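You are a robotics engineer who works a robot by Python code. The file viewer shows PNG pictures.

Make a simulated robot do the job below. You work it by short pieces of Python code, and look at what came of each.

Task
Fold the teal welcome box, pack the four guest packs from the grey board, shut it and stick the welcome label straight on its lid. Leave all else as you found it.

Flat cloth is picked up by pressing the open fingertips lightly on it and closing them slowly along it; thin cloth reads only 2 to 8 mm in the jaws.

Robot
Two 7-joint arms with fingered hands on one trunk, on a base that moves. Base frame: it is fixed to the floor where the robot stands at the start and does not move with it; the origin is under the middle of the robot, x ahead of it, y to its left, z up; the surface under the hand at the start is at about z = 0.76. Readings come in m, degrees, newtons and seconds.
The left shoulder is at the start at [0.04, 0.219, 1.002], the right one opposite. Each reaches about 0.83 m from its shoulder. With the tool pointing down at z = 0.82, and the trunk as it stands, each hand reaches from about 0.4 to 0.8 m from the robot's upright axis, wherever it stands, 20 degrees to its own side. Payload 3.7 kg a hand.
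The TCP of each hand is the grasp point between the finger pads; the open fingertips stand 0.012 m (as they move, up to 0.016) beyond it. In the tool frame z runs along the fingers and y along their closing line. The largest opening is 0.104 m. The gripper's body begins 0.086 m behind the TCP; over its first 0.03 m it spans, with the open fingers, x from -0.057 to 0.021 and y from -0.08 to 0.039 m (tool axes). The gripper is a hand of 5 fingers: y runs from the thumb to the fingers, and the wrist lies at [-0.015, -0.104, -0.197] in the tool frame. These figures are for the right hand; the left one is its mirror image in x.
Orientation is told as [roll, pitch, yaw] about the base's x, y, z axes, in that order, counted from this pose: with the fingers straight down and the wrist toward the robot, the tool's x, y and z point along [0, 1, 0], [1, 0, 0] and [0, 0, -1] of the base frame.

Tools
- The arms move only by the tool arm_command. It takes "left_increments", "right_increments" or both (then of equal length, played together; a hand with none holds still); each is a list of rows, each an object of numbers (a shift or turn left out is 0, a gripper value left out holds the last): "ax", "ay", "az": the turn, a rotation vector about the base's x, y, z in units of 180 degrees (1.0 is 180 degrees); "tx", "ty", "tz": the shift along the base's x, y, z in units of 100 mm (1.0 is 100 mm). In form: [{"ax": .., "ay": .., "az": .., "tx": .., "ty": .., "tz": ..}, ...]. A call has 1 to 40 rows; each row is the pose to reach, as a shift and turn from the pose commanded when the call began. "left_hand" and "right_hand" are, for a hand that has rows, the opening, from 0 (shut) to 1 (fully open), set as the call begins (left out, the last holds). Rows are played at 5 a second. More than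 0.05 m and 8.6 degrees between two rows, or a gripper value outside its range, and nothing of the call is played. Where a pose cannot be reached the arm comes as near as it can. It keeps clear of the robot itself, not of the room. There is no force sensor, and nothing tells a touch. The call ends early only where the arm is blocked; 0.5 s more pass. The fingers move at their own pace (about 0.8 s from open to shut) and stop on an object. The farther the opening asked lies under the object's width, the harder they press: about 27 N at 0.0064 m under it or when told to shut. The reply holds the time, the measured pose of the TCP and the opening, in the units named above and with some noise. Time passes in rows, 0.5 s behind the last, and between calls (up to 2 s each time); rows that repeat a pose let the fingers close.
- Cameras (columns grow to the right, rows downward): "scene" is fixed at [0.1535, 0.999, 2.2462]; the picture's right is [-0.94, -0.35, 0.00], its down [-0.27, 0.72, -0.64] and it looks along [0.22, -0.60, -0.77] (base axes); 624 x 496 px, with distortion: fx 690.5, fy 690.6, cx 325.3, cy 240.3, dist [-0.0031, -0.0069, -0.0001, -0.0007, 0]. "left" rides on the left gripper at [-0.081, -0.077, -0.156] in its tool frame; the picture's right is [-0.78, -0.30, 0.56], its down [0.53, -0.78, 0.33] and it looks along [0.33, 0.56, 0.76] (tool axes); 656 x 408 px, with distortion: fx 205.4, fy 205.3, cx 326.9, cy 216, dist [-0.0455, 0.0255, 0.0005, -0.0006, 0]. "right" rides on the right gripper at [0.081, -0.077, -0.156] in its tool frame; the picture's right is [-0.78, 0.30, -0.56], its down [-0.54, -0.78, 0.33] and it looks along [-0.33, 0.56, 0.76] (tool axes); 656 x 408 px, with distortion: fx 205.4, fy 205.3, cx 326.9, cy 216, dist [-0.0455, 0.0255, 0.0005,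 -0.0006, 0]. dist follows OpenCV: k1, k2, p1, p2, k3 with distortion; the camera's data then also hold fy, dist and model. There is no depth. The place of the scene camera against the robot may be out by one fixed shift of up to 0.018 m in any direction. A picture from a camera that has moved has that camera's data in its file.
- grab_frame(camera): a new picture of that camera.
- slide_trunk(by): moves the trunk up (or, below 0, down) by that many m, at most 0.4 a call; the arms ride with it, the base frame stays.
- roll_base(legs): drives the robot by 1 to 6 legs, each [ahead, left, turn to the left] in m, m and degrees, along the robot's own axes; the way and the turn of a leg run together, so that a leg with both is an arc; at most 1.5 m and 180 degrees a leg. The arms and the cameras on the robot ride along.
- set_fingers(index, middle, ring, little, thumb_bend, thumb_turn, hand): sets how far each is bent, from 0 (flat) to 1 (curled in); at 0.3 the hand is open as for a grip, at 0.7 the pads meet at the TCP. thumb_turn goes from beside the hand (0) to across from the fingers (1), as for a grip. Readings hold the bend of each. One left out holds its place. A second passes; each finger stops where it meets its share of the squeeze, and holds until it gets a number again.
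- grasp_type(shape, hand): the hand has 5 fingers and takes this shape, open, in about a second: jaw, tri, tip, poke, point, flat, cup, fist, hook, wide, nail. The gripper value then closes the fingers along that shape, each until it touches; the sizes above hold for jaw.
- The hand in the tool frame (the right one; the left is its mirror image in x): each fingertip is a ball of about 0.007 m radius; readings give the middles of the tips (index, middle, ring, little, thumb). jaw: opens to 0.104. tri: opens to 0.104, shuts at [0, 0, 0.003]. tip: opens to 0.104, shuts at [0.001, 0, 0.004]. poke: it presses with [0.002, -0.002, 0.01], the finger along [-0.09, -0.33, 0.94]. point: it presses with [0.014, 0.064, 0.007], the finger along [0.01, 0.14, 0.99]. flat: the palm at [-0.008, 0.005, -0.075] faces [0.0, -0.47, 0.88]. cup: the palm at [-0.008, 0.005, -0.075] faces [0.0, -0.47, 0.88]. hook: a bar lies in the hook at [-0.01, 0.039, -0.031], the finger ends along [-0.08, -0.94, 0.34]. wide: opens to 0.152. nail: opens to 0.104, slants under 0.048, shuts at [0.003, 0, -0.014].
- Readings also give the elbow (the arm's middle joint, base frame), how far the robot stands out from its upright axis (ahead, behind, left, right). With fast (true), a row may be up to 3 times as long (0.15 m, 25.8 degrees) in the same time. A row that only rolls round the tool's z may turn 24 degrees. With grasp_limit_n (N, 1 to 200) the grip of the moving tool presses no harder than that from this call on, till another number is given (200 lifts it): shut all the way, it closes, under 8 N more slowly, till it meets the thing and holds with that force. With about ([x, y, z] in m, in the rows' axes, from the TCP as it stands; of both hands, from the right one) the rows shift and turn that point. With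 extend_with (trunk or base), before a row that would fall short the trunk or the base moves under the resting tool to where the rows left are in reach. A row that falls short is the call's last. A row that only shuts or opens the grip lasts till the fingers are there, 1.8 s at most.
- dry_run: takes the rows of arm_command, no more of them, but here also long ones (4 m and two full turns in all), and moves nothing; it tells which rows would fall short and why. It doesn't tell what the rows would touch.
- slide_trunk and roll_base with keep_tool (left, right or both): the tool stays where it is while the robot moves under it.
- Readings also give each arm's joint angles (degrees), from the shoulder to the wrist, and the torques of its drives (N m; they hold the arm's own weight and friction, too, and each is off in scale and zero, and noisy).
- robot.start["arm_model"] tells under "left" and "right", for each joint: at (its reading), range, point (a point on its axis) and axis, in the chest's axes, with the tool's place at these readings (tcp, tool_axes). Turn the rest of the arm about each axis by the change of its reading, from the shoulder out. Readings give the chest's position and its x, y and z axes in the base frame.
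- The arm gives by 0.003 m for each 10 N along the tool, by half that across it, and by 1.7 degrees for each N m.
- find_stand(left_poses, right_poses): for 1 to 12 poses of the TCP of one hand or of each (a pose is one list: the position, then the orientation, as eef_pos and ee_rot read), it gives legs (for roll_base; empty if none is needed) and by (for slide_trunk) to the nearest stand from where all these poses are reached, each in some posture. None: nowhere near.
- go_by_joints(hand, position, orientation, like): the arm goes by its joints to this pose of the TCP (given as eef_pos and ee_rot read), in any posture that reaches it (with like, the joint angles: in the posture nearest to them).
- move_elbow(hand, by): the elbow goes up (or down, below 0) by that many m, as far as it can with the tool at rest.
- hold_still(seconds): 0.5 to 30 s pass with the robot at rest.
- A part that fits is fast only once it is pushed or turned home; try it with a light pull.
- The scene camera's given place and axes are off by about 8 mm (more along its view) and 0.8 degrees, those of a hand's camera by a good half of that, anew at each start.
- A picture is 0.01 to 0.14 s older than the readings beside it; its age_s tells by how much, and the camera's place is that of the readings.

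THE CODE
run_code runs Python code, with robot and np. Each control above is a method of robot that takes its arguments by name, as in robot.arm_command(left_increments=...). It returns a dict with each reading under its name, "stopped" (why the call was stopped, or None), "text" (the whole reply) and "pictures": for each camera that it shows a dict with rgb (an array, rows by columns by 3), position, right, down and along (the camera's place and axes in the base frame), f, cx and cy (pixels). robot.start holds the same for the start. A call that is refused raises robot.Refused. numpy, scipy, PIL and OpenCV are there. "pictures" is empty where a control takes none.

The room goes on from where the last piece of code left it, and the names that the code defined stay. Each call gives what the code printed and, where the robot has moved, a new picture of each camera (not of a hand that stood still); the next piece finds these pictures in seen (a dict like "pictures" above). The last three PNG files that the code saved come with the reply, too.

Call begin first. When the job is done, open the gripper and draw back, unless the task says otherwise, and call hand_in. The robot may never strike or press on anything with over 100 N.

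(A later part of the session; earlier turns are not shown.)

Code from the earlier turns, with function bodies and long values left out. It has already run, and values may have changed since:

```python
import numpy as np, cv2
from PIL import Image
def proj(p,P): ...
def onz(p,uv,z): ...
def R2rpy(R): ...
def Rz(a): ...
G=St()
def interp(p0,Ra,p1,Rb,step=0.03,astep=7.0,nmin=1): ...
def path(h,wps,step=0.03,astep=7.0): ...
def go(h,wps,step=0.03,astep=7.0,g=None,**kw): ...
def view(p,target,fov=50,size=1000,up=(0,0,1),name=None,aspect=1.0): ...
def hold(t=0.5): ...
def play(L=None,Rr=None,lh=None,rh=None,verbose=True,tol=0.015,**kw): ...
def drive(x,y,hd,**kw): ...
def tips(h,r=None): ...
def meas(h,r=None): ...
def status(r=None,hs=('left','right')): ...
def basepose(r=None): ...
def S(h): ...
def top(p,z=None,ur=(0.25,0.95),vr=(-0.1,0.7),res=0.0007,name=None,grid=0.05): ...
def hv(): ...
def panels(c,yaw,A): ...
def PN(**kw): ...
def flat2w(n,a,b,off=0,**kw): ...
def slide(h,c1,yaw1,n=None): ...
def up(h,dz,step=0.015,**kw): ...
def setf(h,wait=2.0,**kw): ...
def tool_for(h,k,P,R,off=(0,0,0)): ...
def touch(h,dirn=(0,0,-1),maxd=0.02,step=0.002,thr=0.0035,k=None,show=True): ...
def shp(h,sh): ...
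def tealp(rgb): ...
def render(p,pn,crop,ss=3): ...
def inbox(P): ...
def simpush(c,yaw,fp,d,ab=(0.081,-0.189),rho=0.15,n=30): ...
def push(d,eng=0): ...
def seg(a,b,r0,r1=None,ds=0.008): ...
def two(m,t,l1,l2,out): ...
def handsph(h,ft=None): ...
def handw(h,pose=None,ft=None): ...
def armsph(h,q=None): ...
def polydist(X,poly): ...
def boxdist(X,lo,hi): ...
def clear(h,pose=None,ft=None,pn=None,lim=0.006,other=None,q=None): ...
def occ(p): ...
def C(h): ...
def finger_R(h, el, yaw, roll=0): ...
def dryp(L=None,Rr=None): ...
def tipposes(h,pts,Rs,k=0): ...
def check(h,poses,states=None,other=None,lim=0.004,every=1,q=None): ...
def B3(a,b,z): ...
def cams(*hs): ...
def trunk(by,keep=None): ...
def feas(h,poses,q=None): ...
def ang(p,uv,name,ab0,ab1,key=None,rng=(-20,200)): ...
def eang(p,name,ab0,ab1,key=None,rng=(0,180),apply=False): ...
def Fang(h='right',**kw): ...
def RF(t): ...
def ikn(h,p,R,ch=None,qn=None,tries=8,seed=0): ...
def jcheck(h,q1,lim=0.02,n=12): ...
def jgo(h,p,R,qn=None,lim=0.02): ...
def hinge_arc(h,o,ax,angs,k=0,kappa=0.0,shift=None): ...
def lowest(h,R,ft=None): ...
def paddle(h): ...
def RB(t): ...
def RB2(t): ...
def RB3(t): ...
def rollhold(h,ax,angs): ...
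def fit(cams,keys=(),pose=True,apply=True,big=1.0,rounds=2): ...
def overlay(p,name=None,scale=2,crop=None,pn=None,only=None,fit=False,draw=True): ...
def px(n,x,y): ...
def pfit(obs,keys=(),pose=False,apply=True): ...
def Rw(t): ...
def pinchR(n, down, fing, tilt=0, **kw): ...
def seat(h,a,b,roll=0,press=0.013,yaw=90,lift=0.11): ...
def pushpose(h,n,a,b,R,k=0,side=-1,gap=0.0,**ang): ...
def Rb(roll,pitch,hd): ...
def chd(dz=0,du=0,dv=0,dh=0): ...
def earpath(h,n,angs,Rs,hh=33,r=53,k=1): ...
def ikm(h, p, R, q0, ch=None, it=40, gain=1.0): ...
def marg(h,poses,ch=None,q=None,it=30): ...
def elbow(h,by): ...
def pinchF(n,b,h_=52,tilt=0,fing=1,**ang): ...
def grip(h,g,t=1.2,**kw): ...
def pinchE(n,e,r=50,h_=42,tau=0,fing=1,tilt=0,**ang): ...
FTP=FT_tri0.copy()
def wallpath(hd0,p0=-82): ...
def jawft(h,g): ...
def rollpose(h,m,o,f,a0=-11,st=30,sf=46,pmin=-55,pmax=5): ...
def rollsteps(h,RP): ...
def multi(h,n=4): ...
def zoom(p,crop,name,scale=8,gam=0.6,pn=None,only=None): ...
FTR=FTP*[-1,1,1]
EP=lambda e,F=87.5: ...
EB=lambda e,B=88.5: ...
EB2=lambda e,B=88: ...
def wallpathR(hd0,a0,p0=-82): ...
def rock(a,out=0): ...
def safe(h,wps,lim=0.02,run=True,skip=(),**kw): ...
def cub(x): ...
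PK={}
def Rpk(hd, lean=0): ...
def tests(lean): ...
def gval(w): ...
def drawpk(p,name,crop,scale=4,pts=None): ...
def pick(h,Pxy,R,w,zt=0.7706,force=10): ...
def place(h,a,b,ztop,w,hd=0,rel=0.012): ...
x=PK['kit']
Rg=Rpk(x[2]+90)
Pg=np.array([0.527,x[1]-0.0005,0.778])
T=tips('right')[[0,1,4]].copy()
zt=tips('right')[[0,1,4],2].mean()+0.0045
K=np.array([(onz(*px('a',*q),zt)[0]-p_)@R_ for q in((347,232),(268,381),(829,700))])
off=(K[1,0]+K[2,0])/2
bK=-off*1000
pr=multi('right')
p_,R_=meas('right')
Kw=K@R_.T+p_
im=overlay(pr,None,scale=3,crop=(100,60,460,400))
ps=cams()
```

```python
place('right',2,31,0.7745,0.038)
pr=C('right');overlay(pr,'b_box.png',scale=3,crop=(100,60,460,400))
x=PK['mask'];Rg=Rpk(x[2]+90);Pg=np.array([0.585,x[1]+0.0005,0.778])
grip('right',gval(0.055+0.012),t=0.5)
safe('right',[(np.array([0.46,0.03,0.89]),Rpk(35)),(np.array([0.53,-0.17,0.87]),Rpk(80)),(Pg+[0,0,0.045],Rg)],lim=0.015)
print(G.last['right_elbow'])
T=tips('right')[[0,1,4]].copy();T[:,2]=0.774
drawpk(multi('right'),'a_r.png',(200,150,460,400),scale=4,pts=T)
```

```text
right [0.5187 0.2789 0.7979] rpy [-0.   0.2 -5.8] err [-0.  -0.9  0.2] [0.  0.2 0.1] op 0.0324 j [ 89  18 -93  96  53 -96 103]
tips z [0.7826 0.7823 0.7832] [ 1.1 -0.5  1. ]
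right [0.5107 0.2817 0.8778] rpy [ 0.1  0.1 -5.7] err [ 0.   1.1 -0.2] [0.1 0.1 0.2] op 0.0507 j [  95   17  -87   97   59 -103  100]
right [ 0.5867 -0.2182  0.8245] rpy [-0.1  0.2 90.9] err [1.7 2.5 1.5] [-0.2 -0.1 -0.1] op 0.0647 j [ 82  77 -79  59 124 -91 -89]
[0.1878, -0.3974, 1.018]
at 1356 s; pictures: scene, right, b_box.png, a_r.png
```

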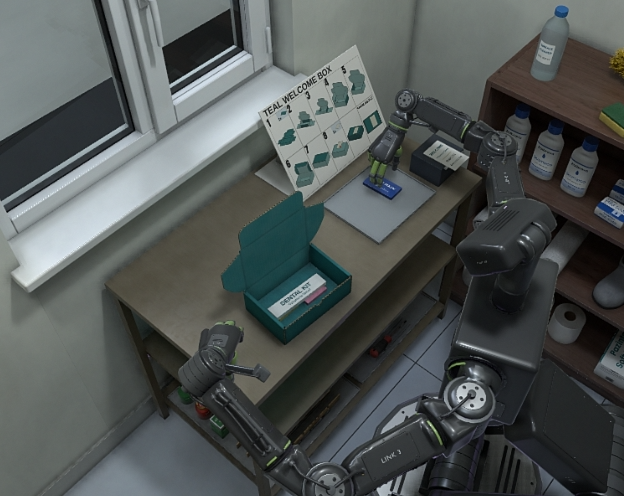

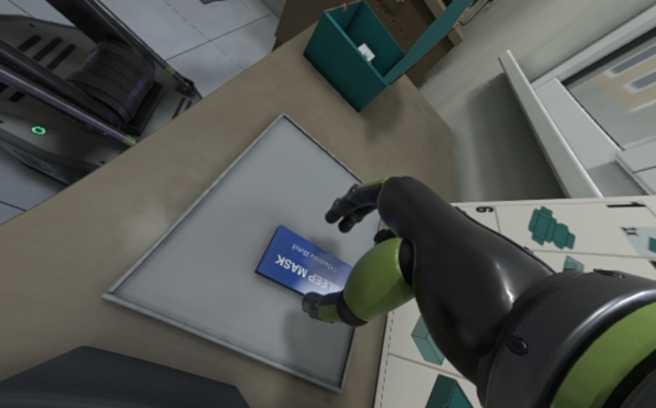

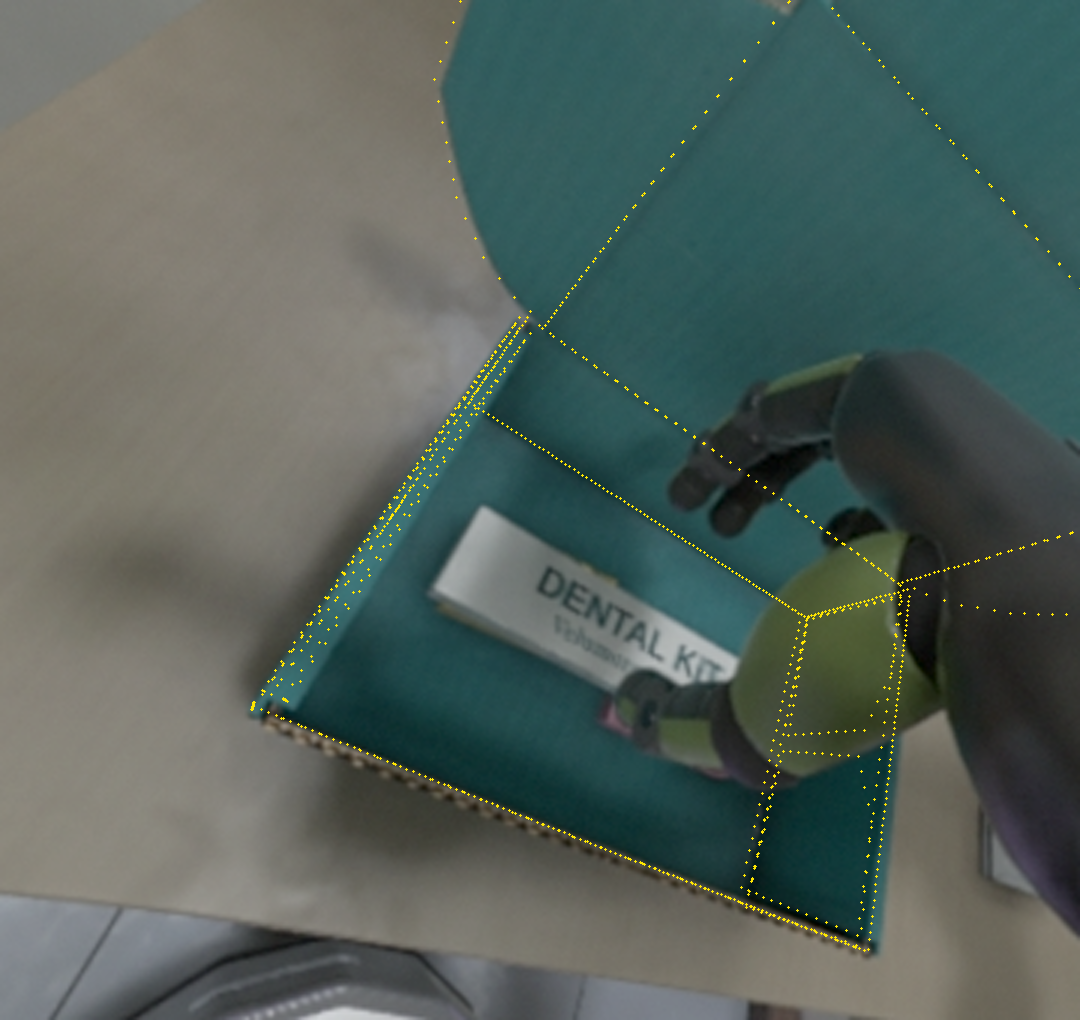

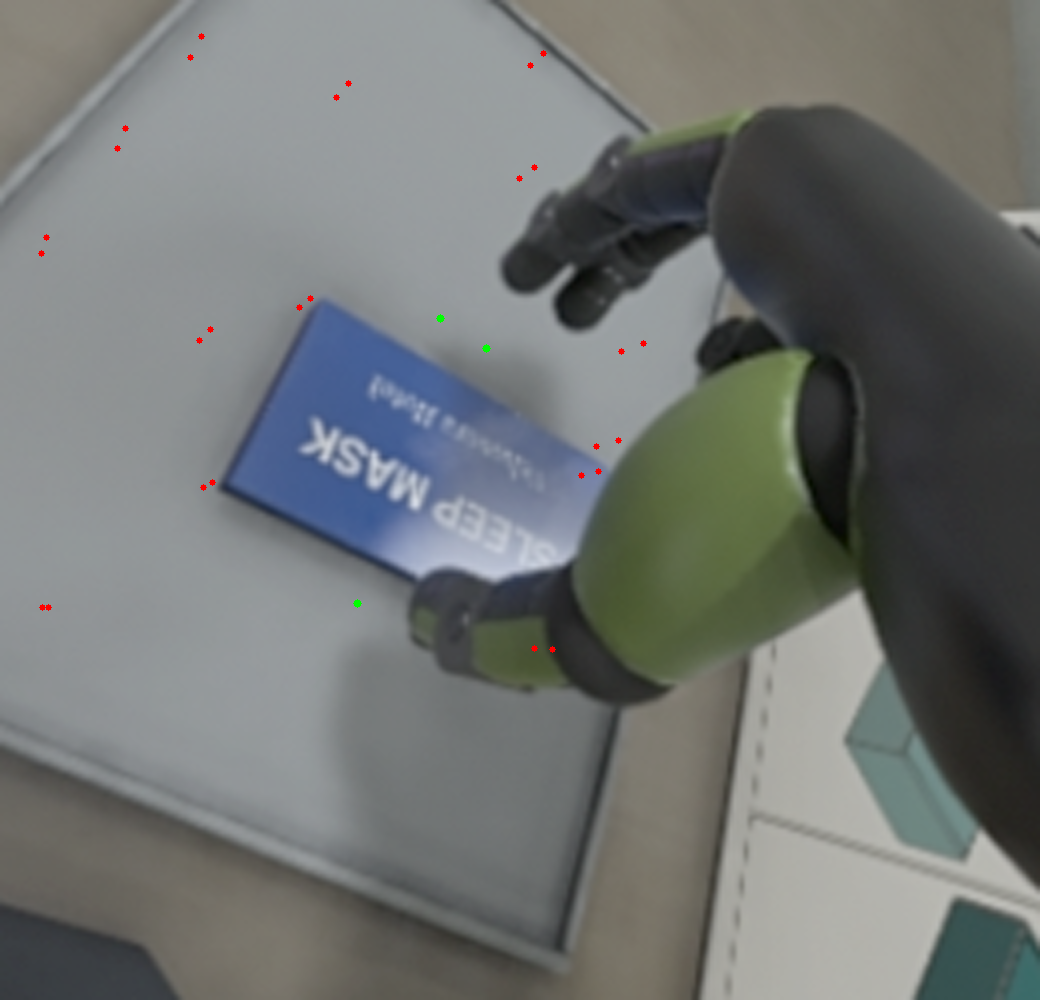

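```python
pick('right',np.array([0.591,-0.2205]),Rg,0.055,zt=0.7732,force=10)
drawpk(C('right'),'a_r.png',(200,150,460,400),scale=3)
assert G.last['right_opening']>0.0475
safe('right',[(np.array([0.55,-0.17,0.885]),Rpk(85)),(np.array([0.48,-0.02,0.885]),Rpk(15)),(B3(-8,5,118),Rb(0,0,0))],lim=0.012)
print(G.last['right_opening'])
place('right',2,5,0.7865,0.055)
safe('right',[(B3(-40,-60,140),Rb(0,0,10))])
ps=cams();overlay(ps[2],'b_box.png',scale=3,crop=(100,60,460,400),draw=False);view(ps[1],B3(0,0,70),fov=45,size=800,name='c_left.png');
```

```text
tips z [0.774  0.7737 0.7744] [0.2 0.7 1. ]
grip 0.0499 [[ 0.5817 -0.1881  0.7744]
 [ 0.5978 -0.1867  0.7745]
 [ 0.5905 -0.2531  0.7742]]
lifted 0.0499
right [0.5033 0.2535 0.8839] rpy [ 0.1 -0.2 -6. ] err [-2.8 -1.4  2.9] [ 0.1 -0.2 -0.1] op 0.0497 j [  97   21  -87  103   62 -103  102]
0.0497
right [0.5181 0.2541 0.8111] rpy [-0.2 -0.1 -6.1] err [2.1 0.2 1.3] [-0.2 -0.1 -0.2] op 0.0497 j [ 91  22 -93 102  54 -97 104]
tips z [0.7961 0.7971 0.7962] [0.2 0.5 2.3]
right [0.5089 0.255  0.8794] rpy [ 0.  -0.1 -5.9] err [0.9 0.3 1.4] [-0.  -0.1 -0. ] op 0.0663 j [  97   21  -88  102   61 -102  102]
right [0.4662 0.1939 0.9032] rpy [0.1 0.1 4. ] err [-1.4  0.4  0.2] [ 0.1  0.1 -0.1] op 0.0663 j [  99   34  -83  121   66 -103   97]
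at 1379 s; pictures: scene, right, a_r.png, b_box.png, c_left.png
```

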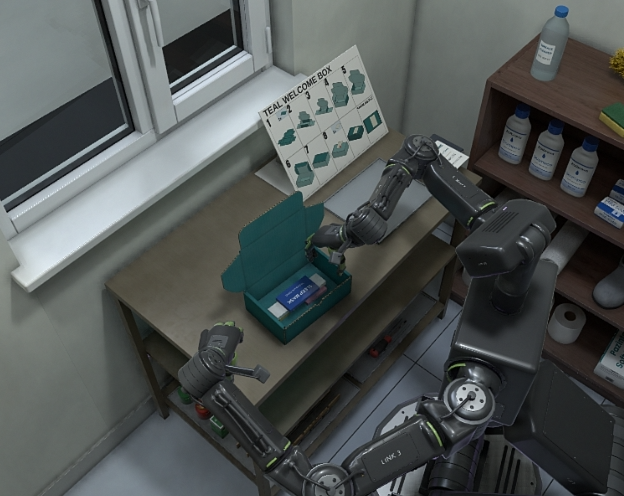

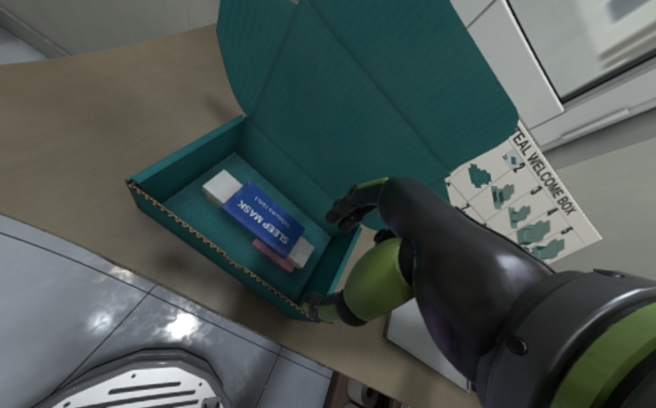

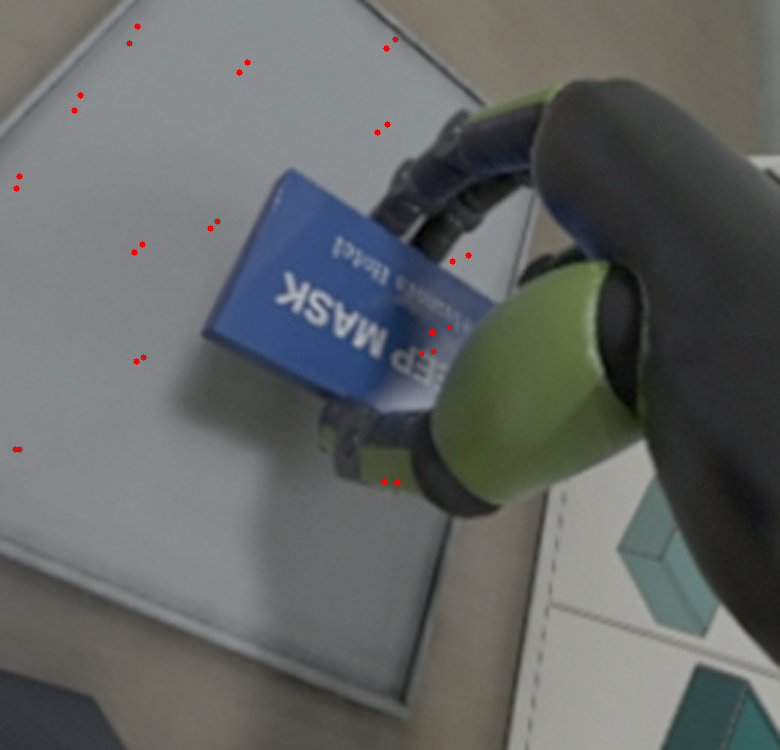

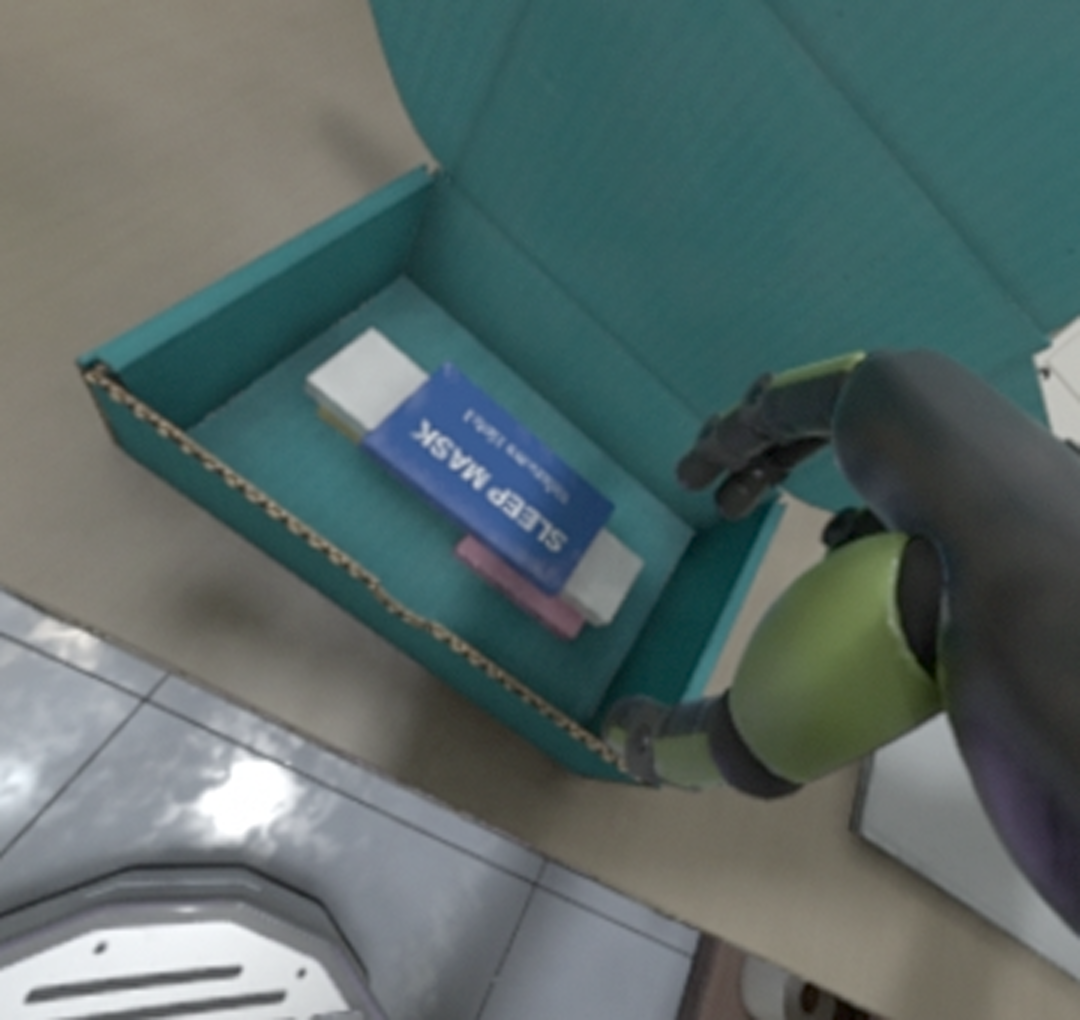

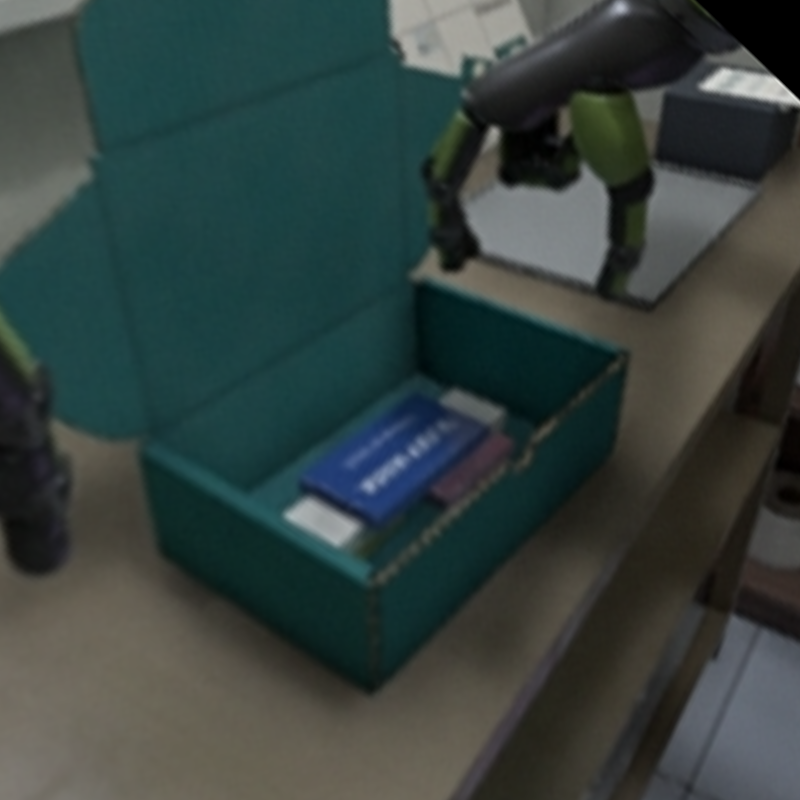

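```python
fit(ps,(),pose=True)
def pinchW(m,e,r=44,s=246,tau=20,fing=1,tilt=0,**ang):
    sb=1 if m=='L' else -1;ang=dict(ang);ang['w'+m]=e;t=np.radians(tau)
    return flat2w('w'+m,s,sb*(105+r),0,**ang),pinchR('w'+m,(-np.cos(t),-sb*np.sin(t)),fing,tilt,**ang)
es=np.linspace(0,132,7)
for tau,t0,t1 in((20,20,-10),(25,10,-10),(25,0,-10),(30,20,-5)):
    P=[pinchW('L',e,tau=tau,tilt=np.interp(e,[0,132],[t0,t1])) for e in es];c={}
    for i,(e,ps_) in enumerate(zip(es,P)):
        for k,v in clear('left',ps_,ft=FTP,pn=PN(wL=e),lim=0.008).items():
            if not k.startswith('wL'):c[k]=(int(e),v) if v<c.get(k,(0,99))[1] else c[k]
    o=[]
    for u,v,hd,z in((0.03,0.25,-10,1.15),(0.03,0.3,-25,1.15),(0.03,0.4,-30,1.15),(0.03,0.3,-25,1.22),(0.03,0.4,-45,1.2)):
        ch=(np.array([u,v,z]),Rz(hd));w,m,Q=marg('left',P[::-1],ch,q=[83,14,-87,84,56,-64,27],it=25)
        w2,m2,Q2=marg('right',[(B3(-30,-111.5,50),Rb(0,0,90))],ch,q=[60,20,-54,103,74,-81,-13])
        o.append((m if w<0.002 else -int(w*1000),m2 if w2<0.002 else -int(w2*1000)))
    print(tau,t0,t1,c,o,np.round(Q[-1]))
```

```text
fit [0.5116 0.2492] -5.6 {}
20 20 -10 {'lid:middle': (132, 5), 'T:middle': (132, 7), 'T:palm': (132, 5)} [(17, 52), (18, 37), (22, 36), (21, 34), (13, -19)] [  62.   77.  -67.   92.  112.  -83. -132.]
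25 10 -10 {'lid:middle': (132, 7)} [(5, 52), (14, 37), (19, 36), (17, 34), (12, -19)] [  60.   74.  -65.   81.  121.  -91. -141.]
25 0 -10 {'lid:middle': (132, 7)} [(-51, 52), (3, 37), (8, 36), (6, 34), (12, -19)] [  70.   68.  -77.   68.  128. -100. -148.]
30 20 -5 {'lid:middle': (132, 6)} [(14, 52), (16, 37), (21, 36), (20, 34), (12, -19)] [  48.   81.  -54.   92.  119.  -77. -141.]
at 1379 s; pictures: none, as the robot has not moved
```

```python
grip('right',0.3,t=0.5,grasp_limit_n=200)
safe('right',[(B3(-50,-190,200),Rb(0,0,60))])
grip('left',0.3,t=0.5,grasp_limit_n=200)
trunk(0.14,keep='both')
drive(0.02,0.21,17,keep_tool='both');print(basepose());status()
ps=cams();fit(ps,(),pose=True)
def clamp(h,m,a=-30,z=50,press=0.004):
    sb=1 if m=='L' else -1;Rg=Rb(0,0,-sb*90);Pg=B3(a,sb*112.5,z)
    safe(h,[(Pg+[0,0,0.06],Rg),(Pg,Rg,0.012)],lim=0.003,skip=('e',))
    hold(0.5);e=meas(h)[0]-G.cmd[h][0];go(h,[(Pg-e*[1,1,0],Rg)],verbose=False)
    print(grip(h,0.02),inbox(tips(h))[[0,1,2,4]].tolist());up(h,-press,step=0.002)
clamp('left','L')
ps=cams();fit(ps,(),pose=True);overlay(ps[0],'a_scene.png',fit=True);overlay(ps[2],'c_right.png',fit=True)
```

```text
right [0.4456 0.0669 0.9621] rpy [ 0.  -0.2 54.2] err [ 2.4  1.9 -0.9] [ 0.2 -0.1 -0.2] op 0.031 j [ 98  72 -68 128  95 -77  25]
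None [] [0.0577, 0.1287, 1.162] [-0.402, 0.069]
left [0.4102 0.5566 0.9826] rpy [  0.1  -9.9 -54.9] err [0. 0. 0.] [0. 0. 0.] op 0.0308 j [ 76  59 -70  82 120 -69 -58]
right [0.4451 0.0659 0.9628] rpy [ 0.2  0.1 54.2] err [0. 0. 0.] [0. 0. 0.] op 0.031 j [ 82  77 -82 134  73 -58  27]
None [] [0.0885, 0.1925, -2.7]
[ 0.01842931  0.21106601 17.        ]
left [0.4096 0.5567 0.9827] rpy [  0.1  -9.8 -55.1] err [0. 0. 0.] [0. 0. 0.] op 0.0308 j [ 74  63 -70  99 115 -61 -45]
right [0.4459 0.0662 0.9617] rpy [ 0.1  0.1 54.3] err [0. 0. 0.] [0. 0. 0.] op 0.031 j [ 81  88 -81 134  83 -54  11]
fit [0.512  0.2475] -5.5 {}
left [0.4925 0.3643 0.8107] rpy [  0.    0.  -95.6] err [-0.4  1.9 -2.3] [ 0.   0.  -0.1] op 0.0308 j [ 69  16 -81  61 107 -71 -77]
0.006 [[-33.8, 102.0, 44.3], [-18.2, 102.6, 45.7], [-1.4, 103.8, 49.3], [-30.4, 120.9, 46.6]]
left [0.4944 0.3635 0.8097] rpy [  0.    0.  -95.5] err [1.  2.9 0.7] [ 0.  0. -0.] op 0.007 j [ 69  15 -81  60 107 -71 -77]
fit [0.5227 0.2495] 0.1 {}
at 1401 s; pictures: scene, right, left, a_scene.png, c_right.png
```

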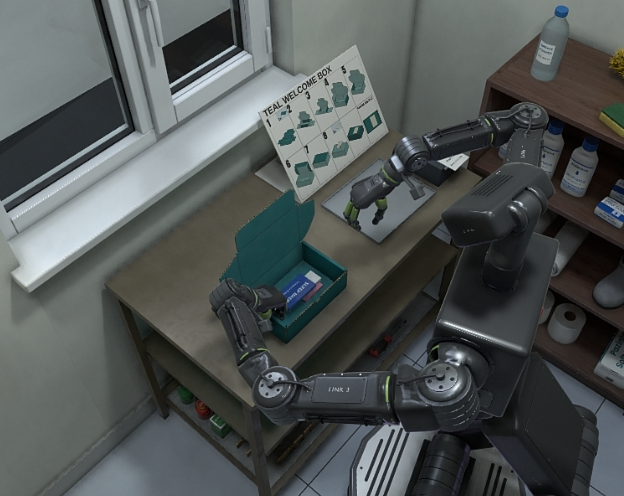

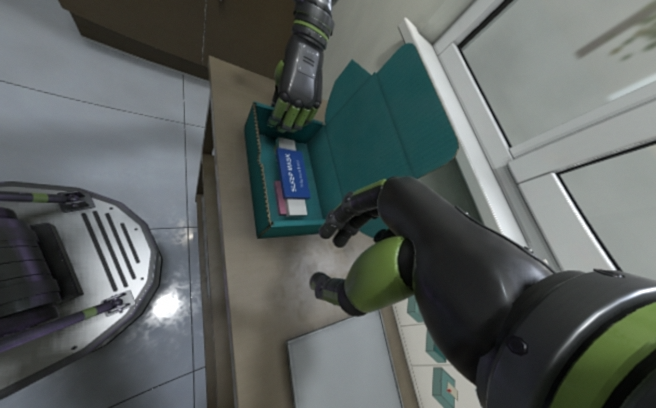

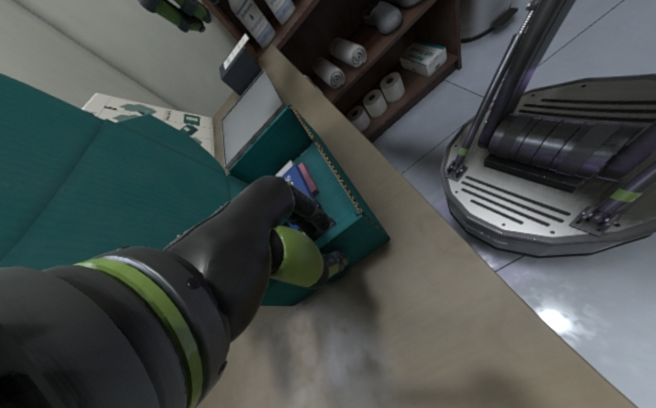

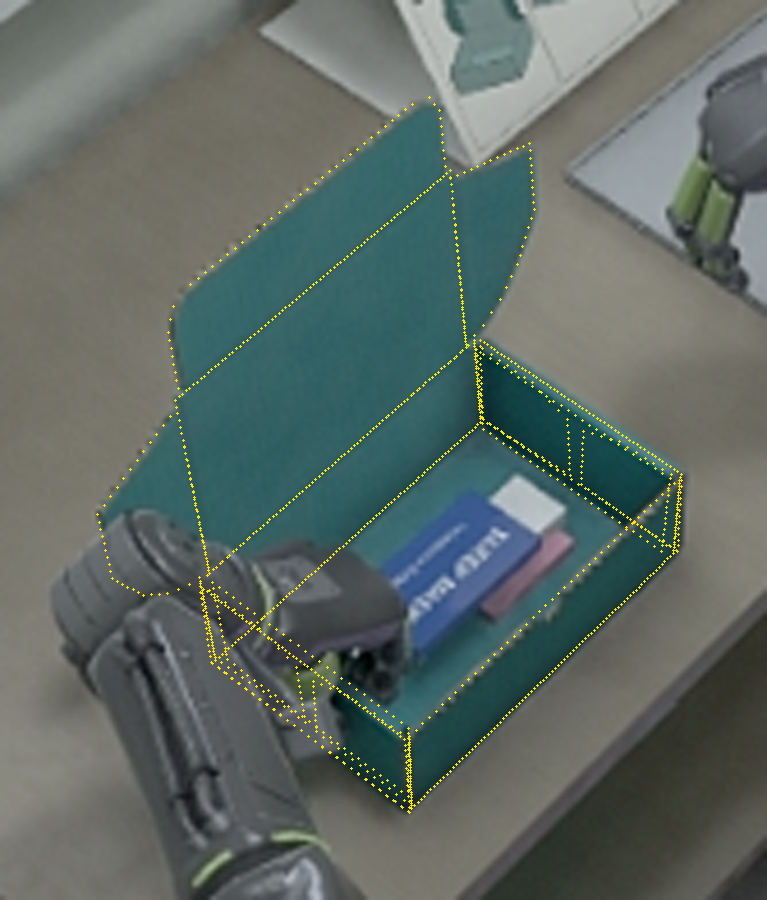

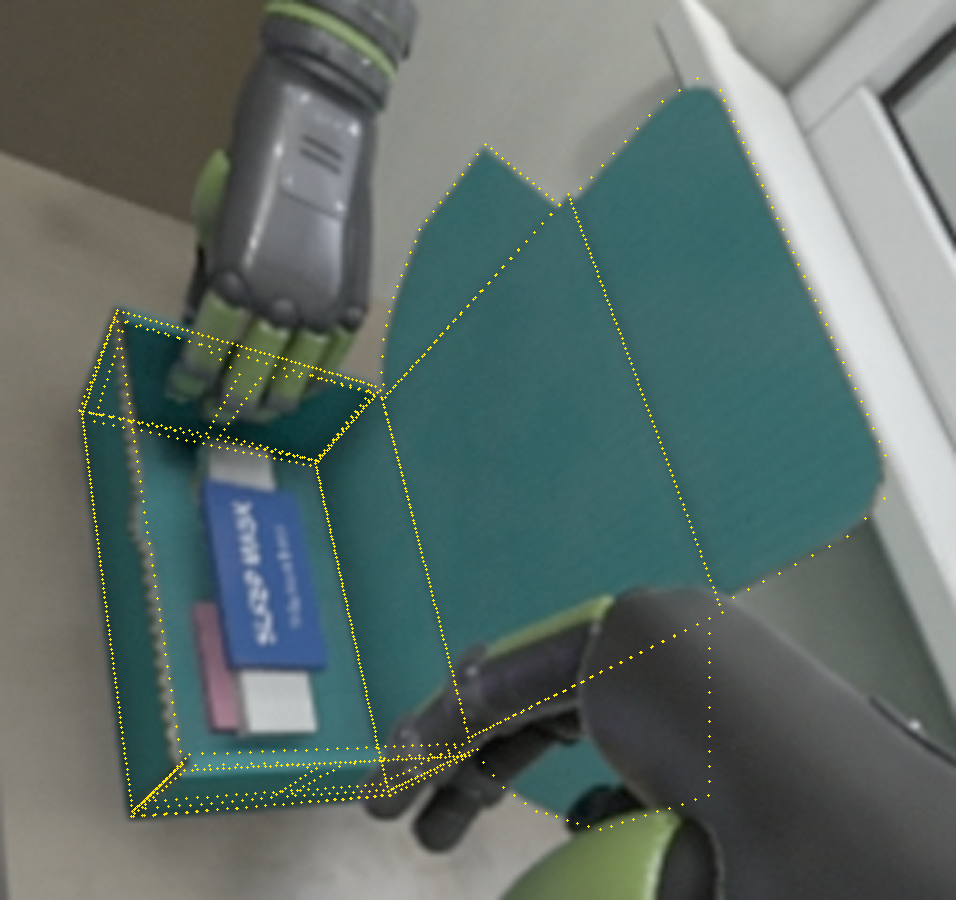

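```python
up('left',-0.004,step=0.002)
print(Fang('left',rng=(75,100)),Fang('right',rng=(75,100)))
ps=cams();fit(ps,(),pose=True)
WP=lambda e,m='R',**k:pinchW(m,e,tau=22,tilt=np.interp(e,[0,132],[18,-10]),**k)
oth=np.vstack([handw('left')[0],armsph('left')])
E0=WP(0);pre=(E0[0]-E0[1][:,2]*0.055,E0[1]);print(R2rpy(E0[1]))
A_=path('right',[(B3(-30,-215,250),Rb(0,0,90)),(B3(40,-215,255),Rb(-15,12,140)),pre])
B_=interp(pre[0],pre[1],E0[0],E0[1],0.012);es=np.linspace(0,132,34)[1:];P=[WP(e) for e in es]
w,m,Q=marg('right',A_+B_+P,it=4);print(w,m,feas('right',A_+B_+P),np.round(Q[len(A_)]));bad=False
for i,p_ in enumerate(A_+B_):
    c=clear('right',p_,other=oth,q=Q[i],lim=0.008)
    if c:print(i,len(A_),c);bad|=min(c.values())<2
for i in range(0,len(P),4):
    print(round(es[i]),{k:v for k,v in clear('right',P[i],ft=FTR,pn=PN(wR=es[i]),other=oth,q=Q[len(A_+B_)+i]).items() if not k.startswith('wR')})
assert not bad
play(Rr=A_)
pr=C('right');overlay(pr,'b_right.png',scale=3,crop=(100,60,460,400))
```

```text
left [0.4954 0.3623 0.8106] rpy [  0.2  -0.2 -95.6] err [2.  1.7 5.6] [-0.2 -0.2 -0.1] op 0.0067 j [ 69  15 -81  59 107 -71 -78]
(88.5, 0.27) (87.0, 0.34)
fit [0.5226 0.2493] -0.3 {}
[-22.64379703  13.67112298 172.89589838]
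0.0 13 0.00029145219021052706 [  83.   50.  -75.   71.  114. -101. -141.]
21 20 {'wR:thumbtip': 8}
22 20 {'wR:thumbtip': 6}
4 {}
20 {}
36 {}
52 {}
68 {}
84 {}
100 {}
116 {}
132 {'lid:middle': 6}
right [0.5884 0.0802 0.9842] rpy [-22.7  13.5 173.1] err [-1.3 -0.2  1.1] [0.1 0.2 0.2] op 0.031 j [  82   51  -72   72  113 -104 -139]
at 1406 s; pictures: scene, right, b_right.png
```

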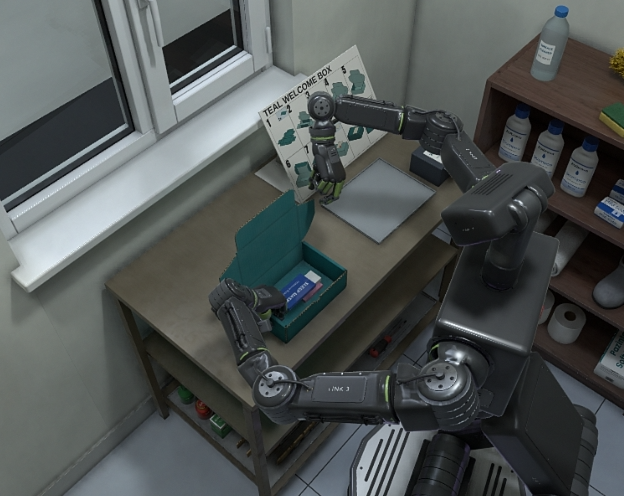

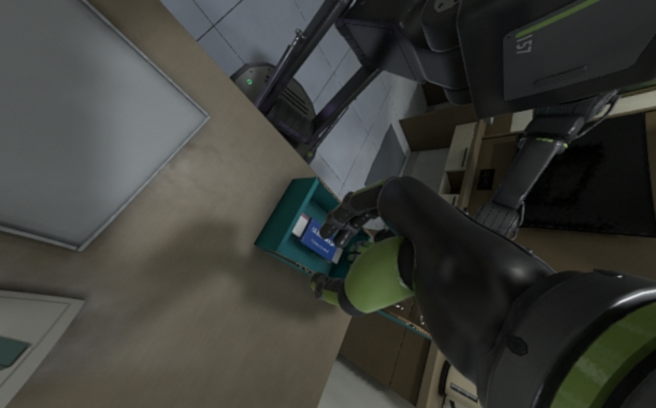

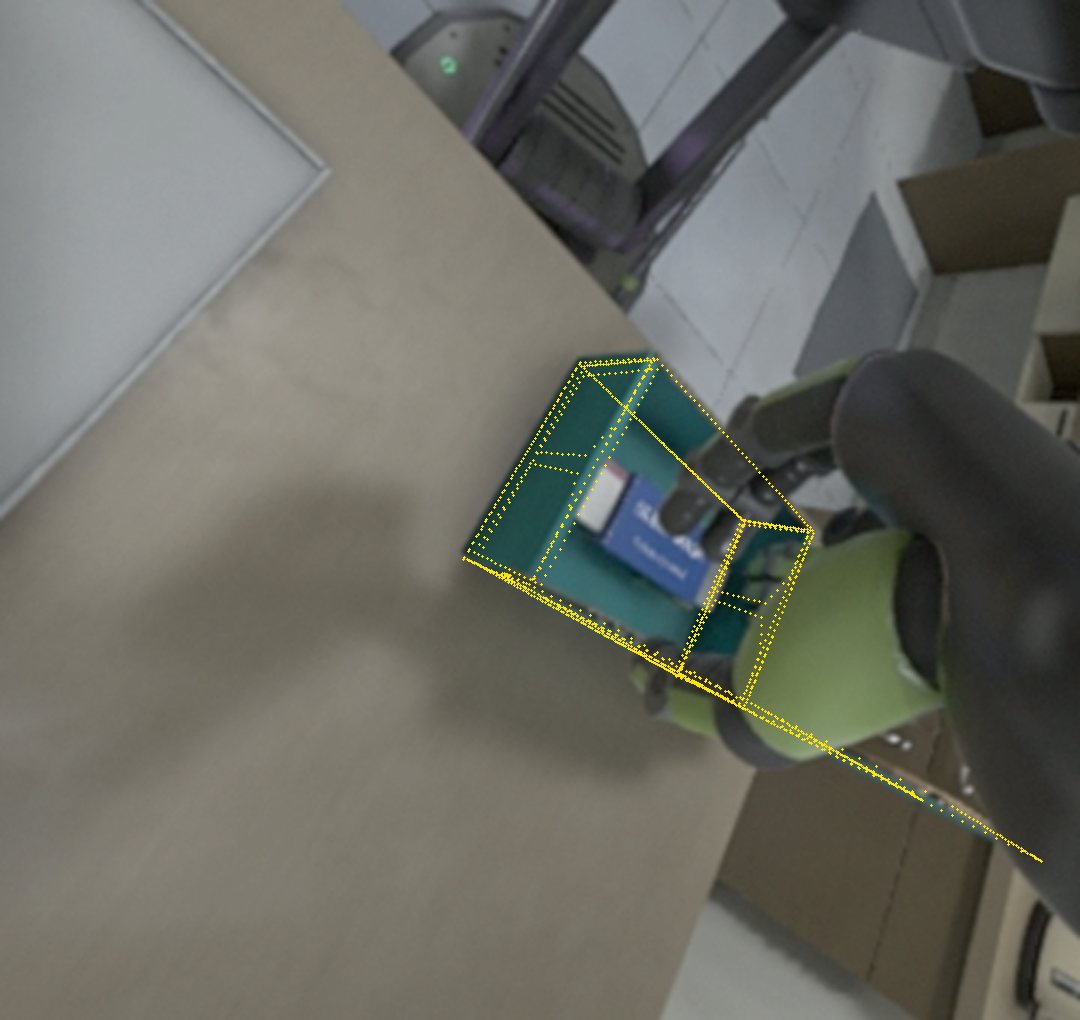

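```python
def inplane(E0,m):
    n=PN()['w'+m][1][0][:,2];z=E0[1][:,2];d=z-n*(z@n);d/=np.linalg.norm(d);return (E0[0]-d*0.052,E0[1])
go('right',[inplane(E0,'R'),(E0[0],E0[1],0.012)]);print(grip('right',0.0),np.array(G.last['right_fingertips'])[[0,1,4]].tolist())
play(Rr=P[:18]);status()
ps=cams();pn=PN(wR=es[17]-5)
overlay(ps[0],'a_scene.png',fit=True,pn=pn);overlay(ps[1],'b_left.png',scale=2,pn=pn);overlay(ps[2],'c_right.png',scale=3,crop=(100,60,460,400),pn=pn)
```

```text
right [0.6012 0.0997 0.9333] rpy [-22.4  13.5 173. ] err [-3.1 -0.2 -0.5] [-0.2  0.2  0. ] op 0.031 j [  81   47  -77   68  112  -98 -143]
0.0 [[0.0094, 0.0039, 0.0025], [-0.0084, 0.0052, 0.0037], [0.0014, -0.0076, 0.0018]]
right [0.5612 0.1314 0.9365] rpy [-19.    1.5 107. ] err [-1.4  0.8  0.5] [0.1 0.2 0.2] op 0.0 j [ 75  63 -76 101 105 -58 -66]
left [0.4944 0.3624 0.809 ] rpy [  0.2  -0.3 -95.6] err [1.  1.7 4. ] [-0.3 -0.2 -0.1] op 0.0074 j [ 69  15 -81  59 108 -71 -78]
right [0.5612 0.1314 0.9365] rpy [-19.    1.5 107. ] err [-1.4  0.8  0.5] [0.1 0.2 0.2] op 0.0 j [ 75  63 -76 101 105 -58 -66]
at 1416 s; pictures: scene, right, a_scene.png, b_left.png, c_right.png
```

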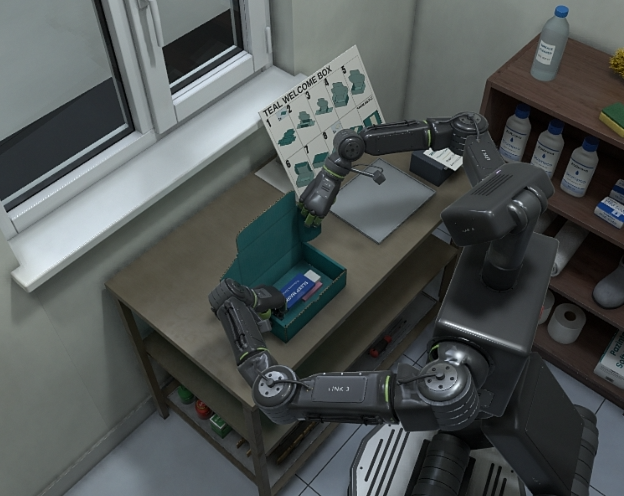

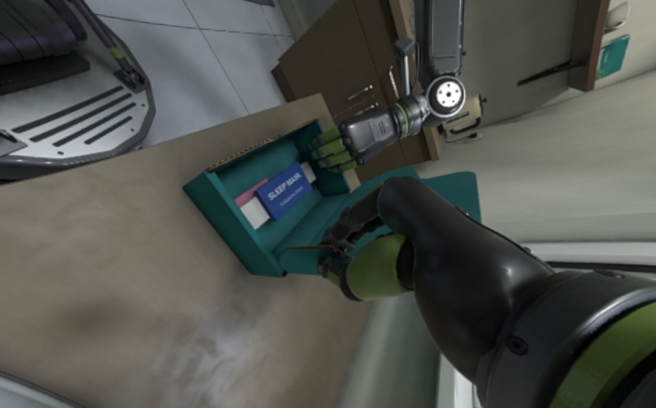

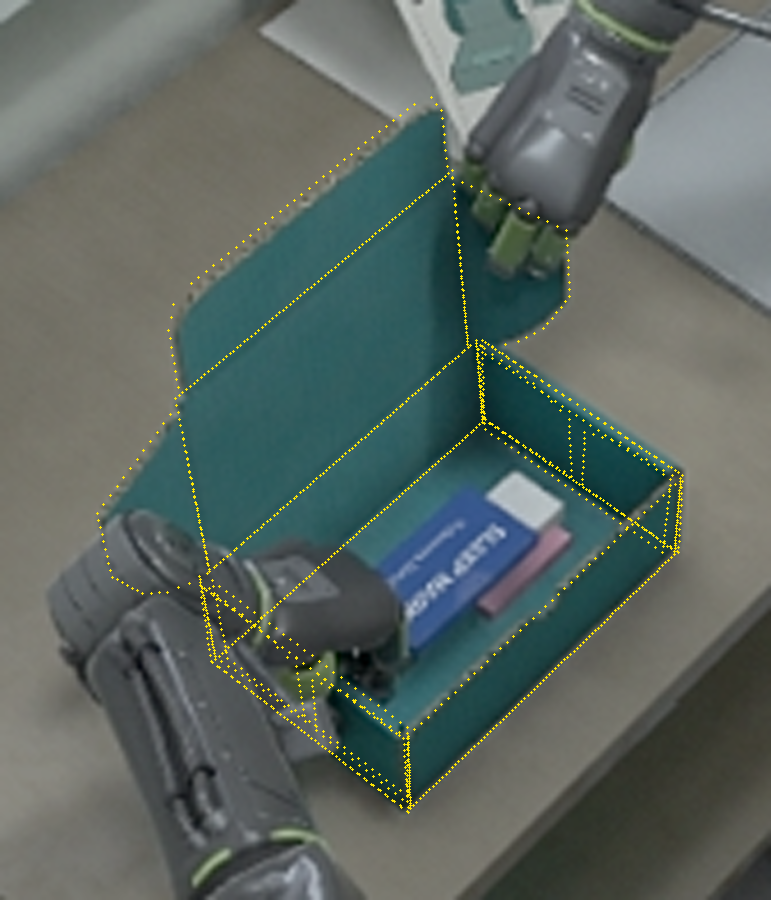

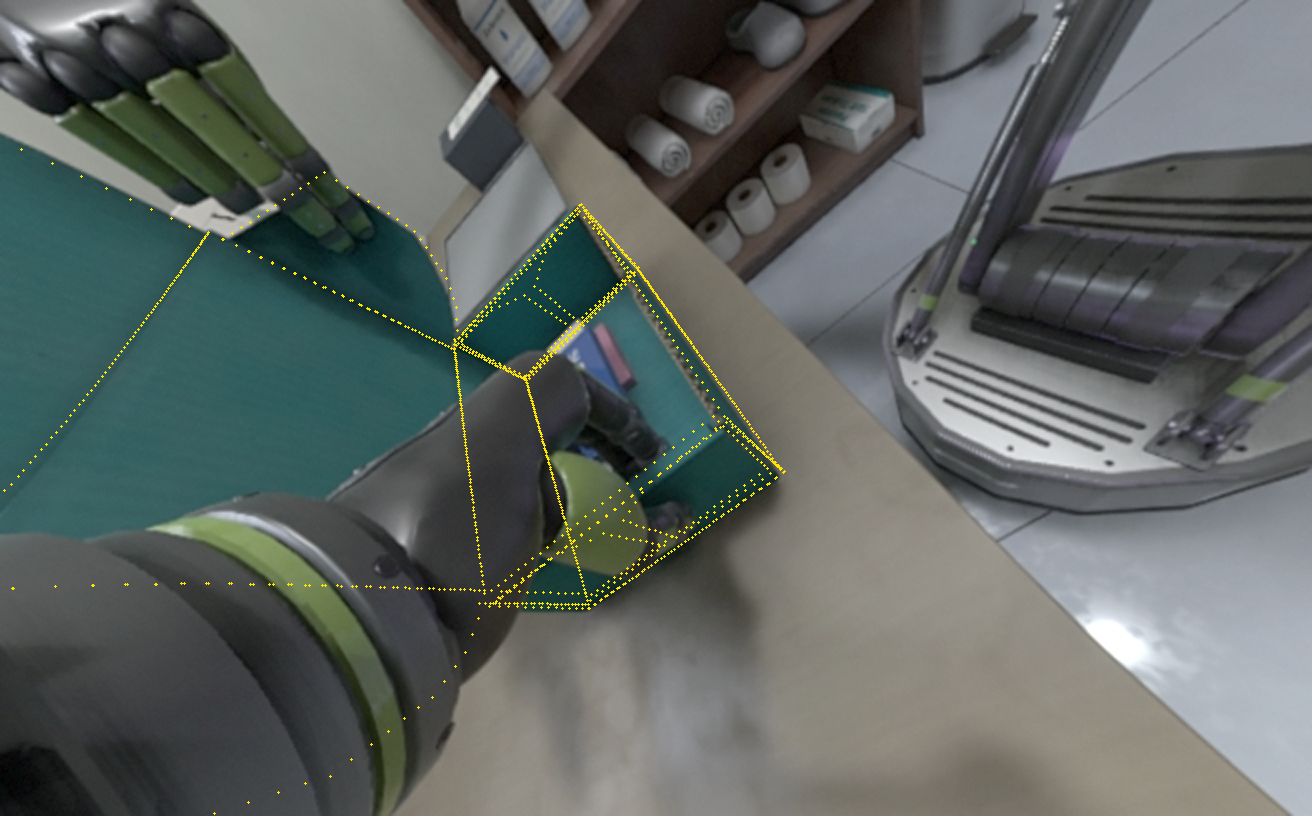

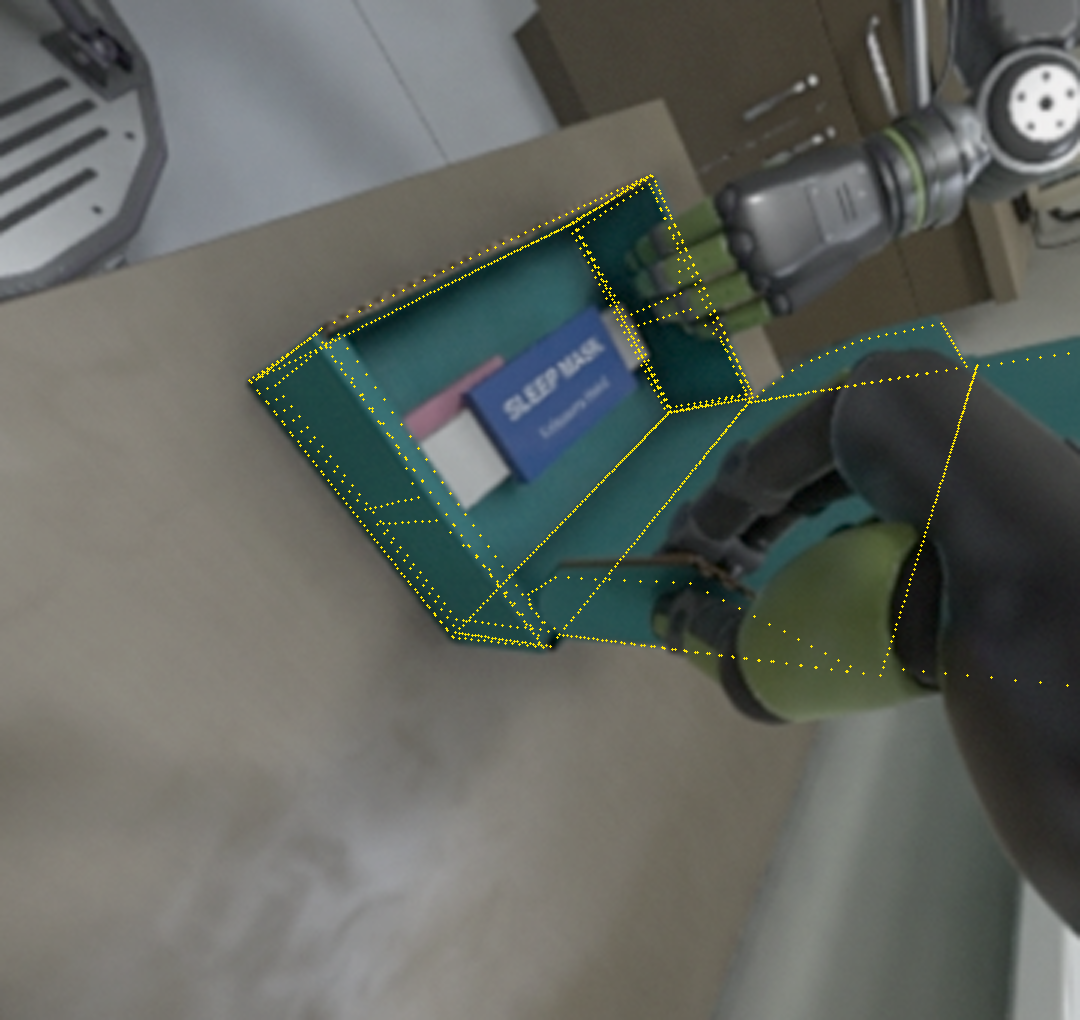

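```python
G.A['lid']=0.5
play(Rr=[WP(e) for e in np.linspace(72,130,16)[1:]]);hold(6)
pl=C('left');overlay(pl,'a_held.png',scale=2,pn=PN(wR=130))
play(Rr=[pinchW('R',e,tau=22,tilt=np.interp(e,[97,130],[-3,-10])) for e in np.linspace(130,97,12)[1:]])
grip('right',0.28);hold(0.5)
p_,R_=G.cmd['right'];go('right',[(p_+Rz(G.yaw)@[-0.022,-0.003,0.052],R_,0.012)])
G.A['wR']=97
ps=cams();print(eang(ps[2],'wR',(210,-169),(263,-169),rng=(70,125)),eang(ps[2],'wR',(263,-169),(286,-105),rng=(70,125)),eang(ps[1],'wR',(210,-169),(263,-169),rng=(70,125)))
overlay(ps[1],'b_left.png',scale=2);overlay(ps[2],'c_right.png',scale=3,crop=(100,60,460,400))
```

```text
right [0.5675 0.1736 0.9359] rpy [-20.4  -7.8  52.9] err [-1.7  1.2  0.9] [ 0.2  0.1 -0.2] op 0.0 j [ 71  58 -77 120  40 -61  30]
right [0.5578 0.15   0.9371] rpy [-20.   -2.8  83.7] err [-1.3  0.5  1.7] [ 0.2  0.  -0.1] op 0.0 j [ 76  65 -81 113  79 -45 -24]
right [0.5351 0.147  0.9877] rpy [-20.2  -2.8  83.6] err [-2.   0.4  0.3] [ 0.2 -0.2 -0.2] op 0.0282 j [ 81  68 -77 119  83 -52 -21]
(97.0, 0.37) (94.0, 0.38) (92.5, 0.01)
at 1432 s; pictures: scene, right, a_held.png, b_left.png, c_right.png
```

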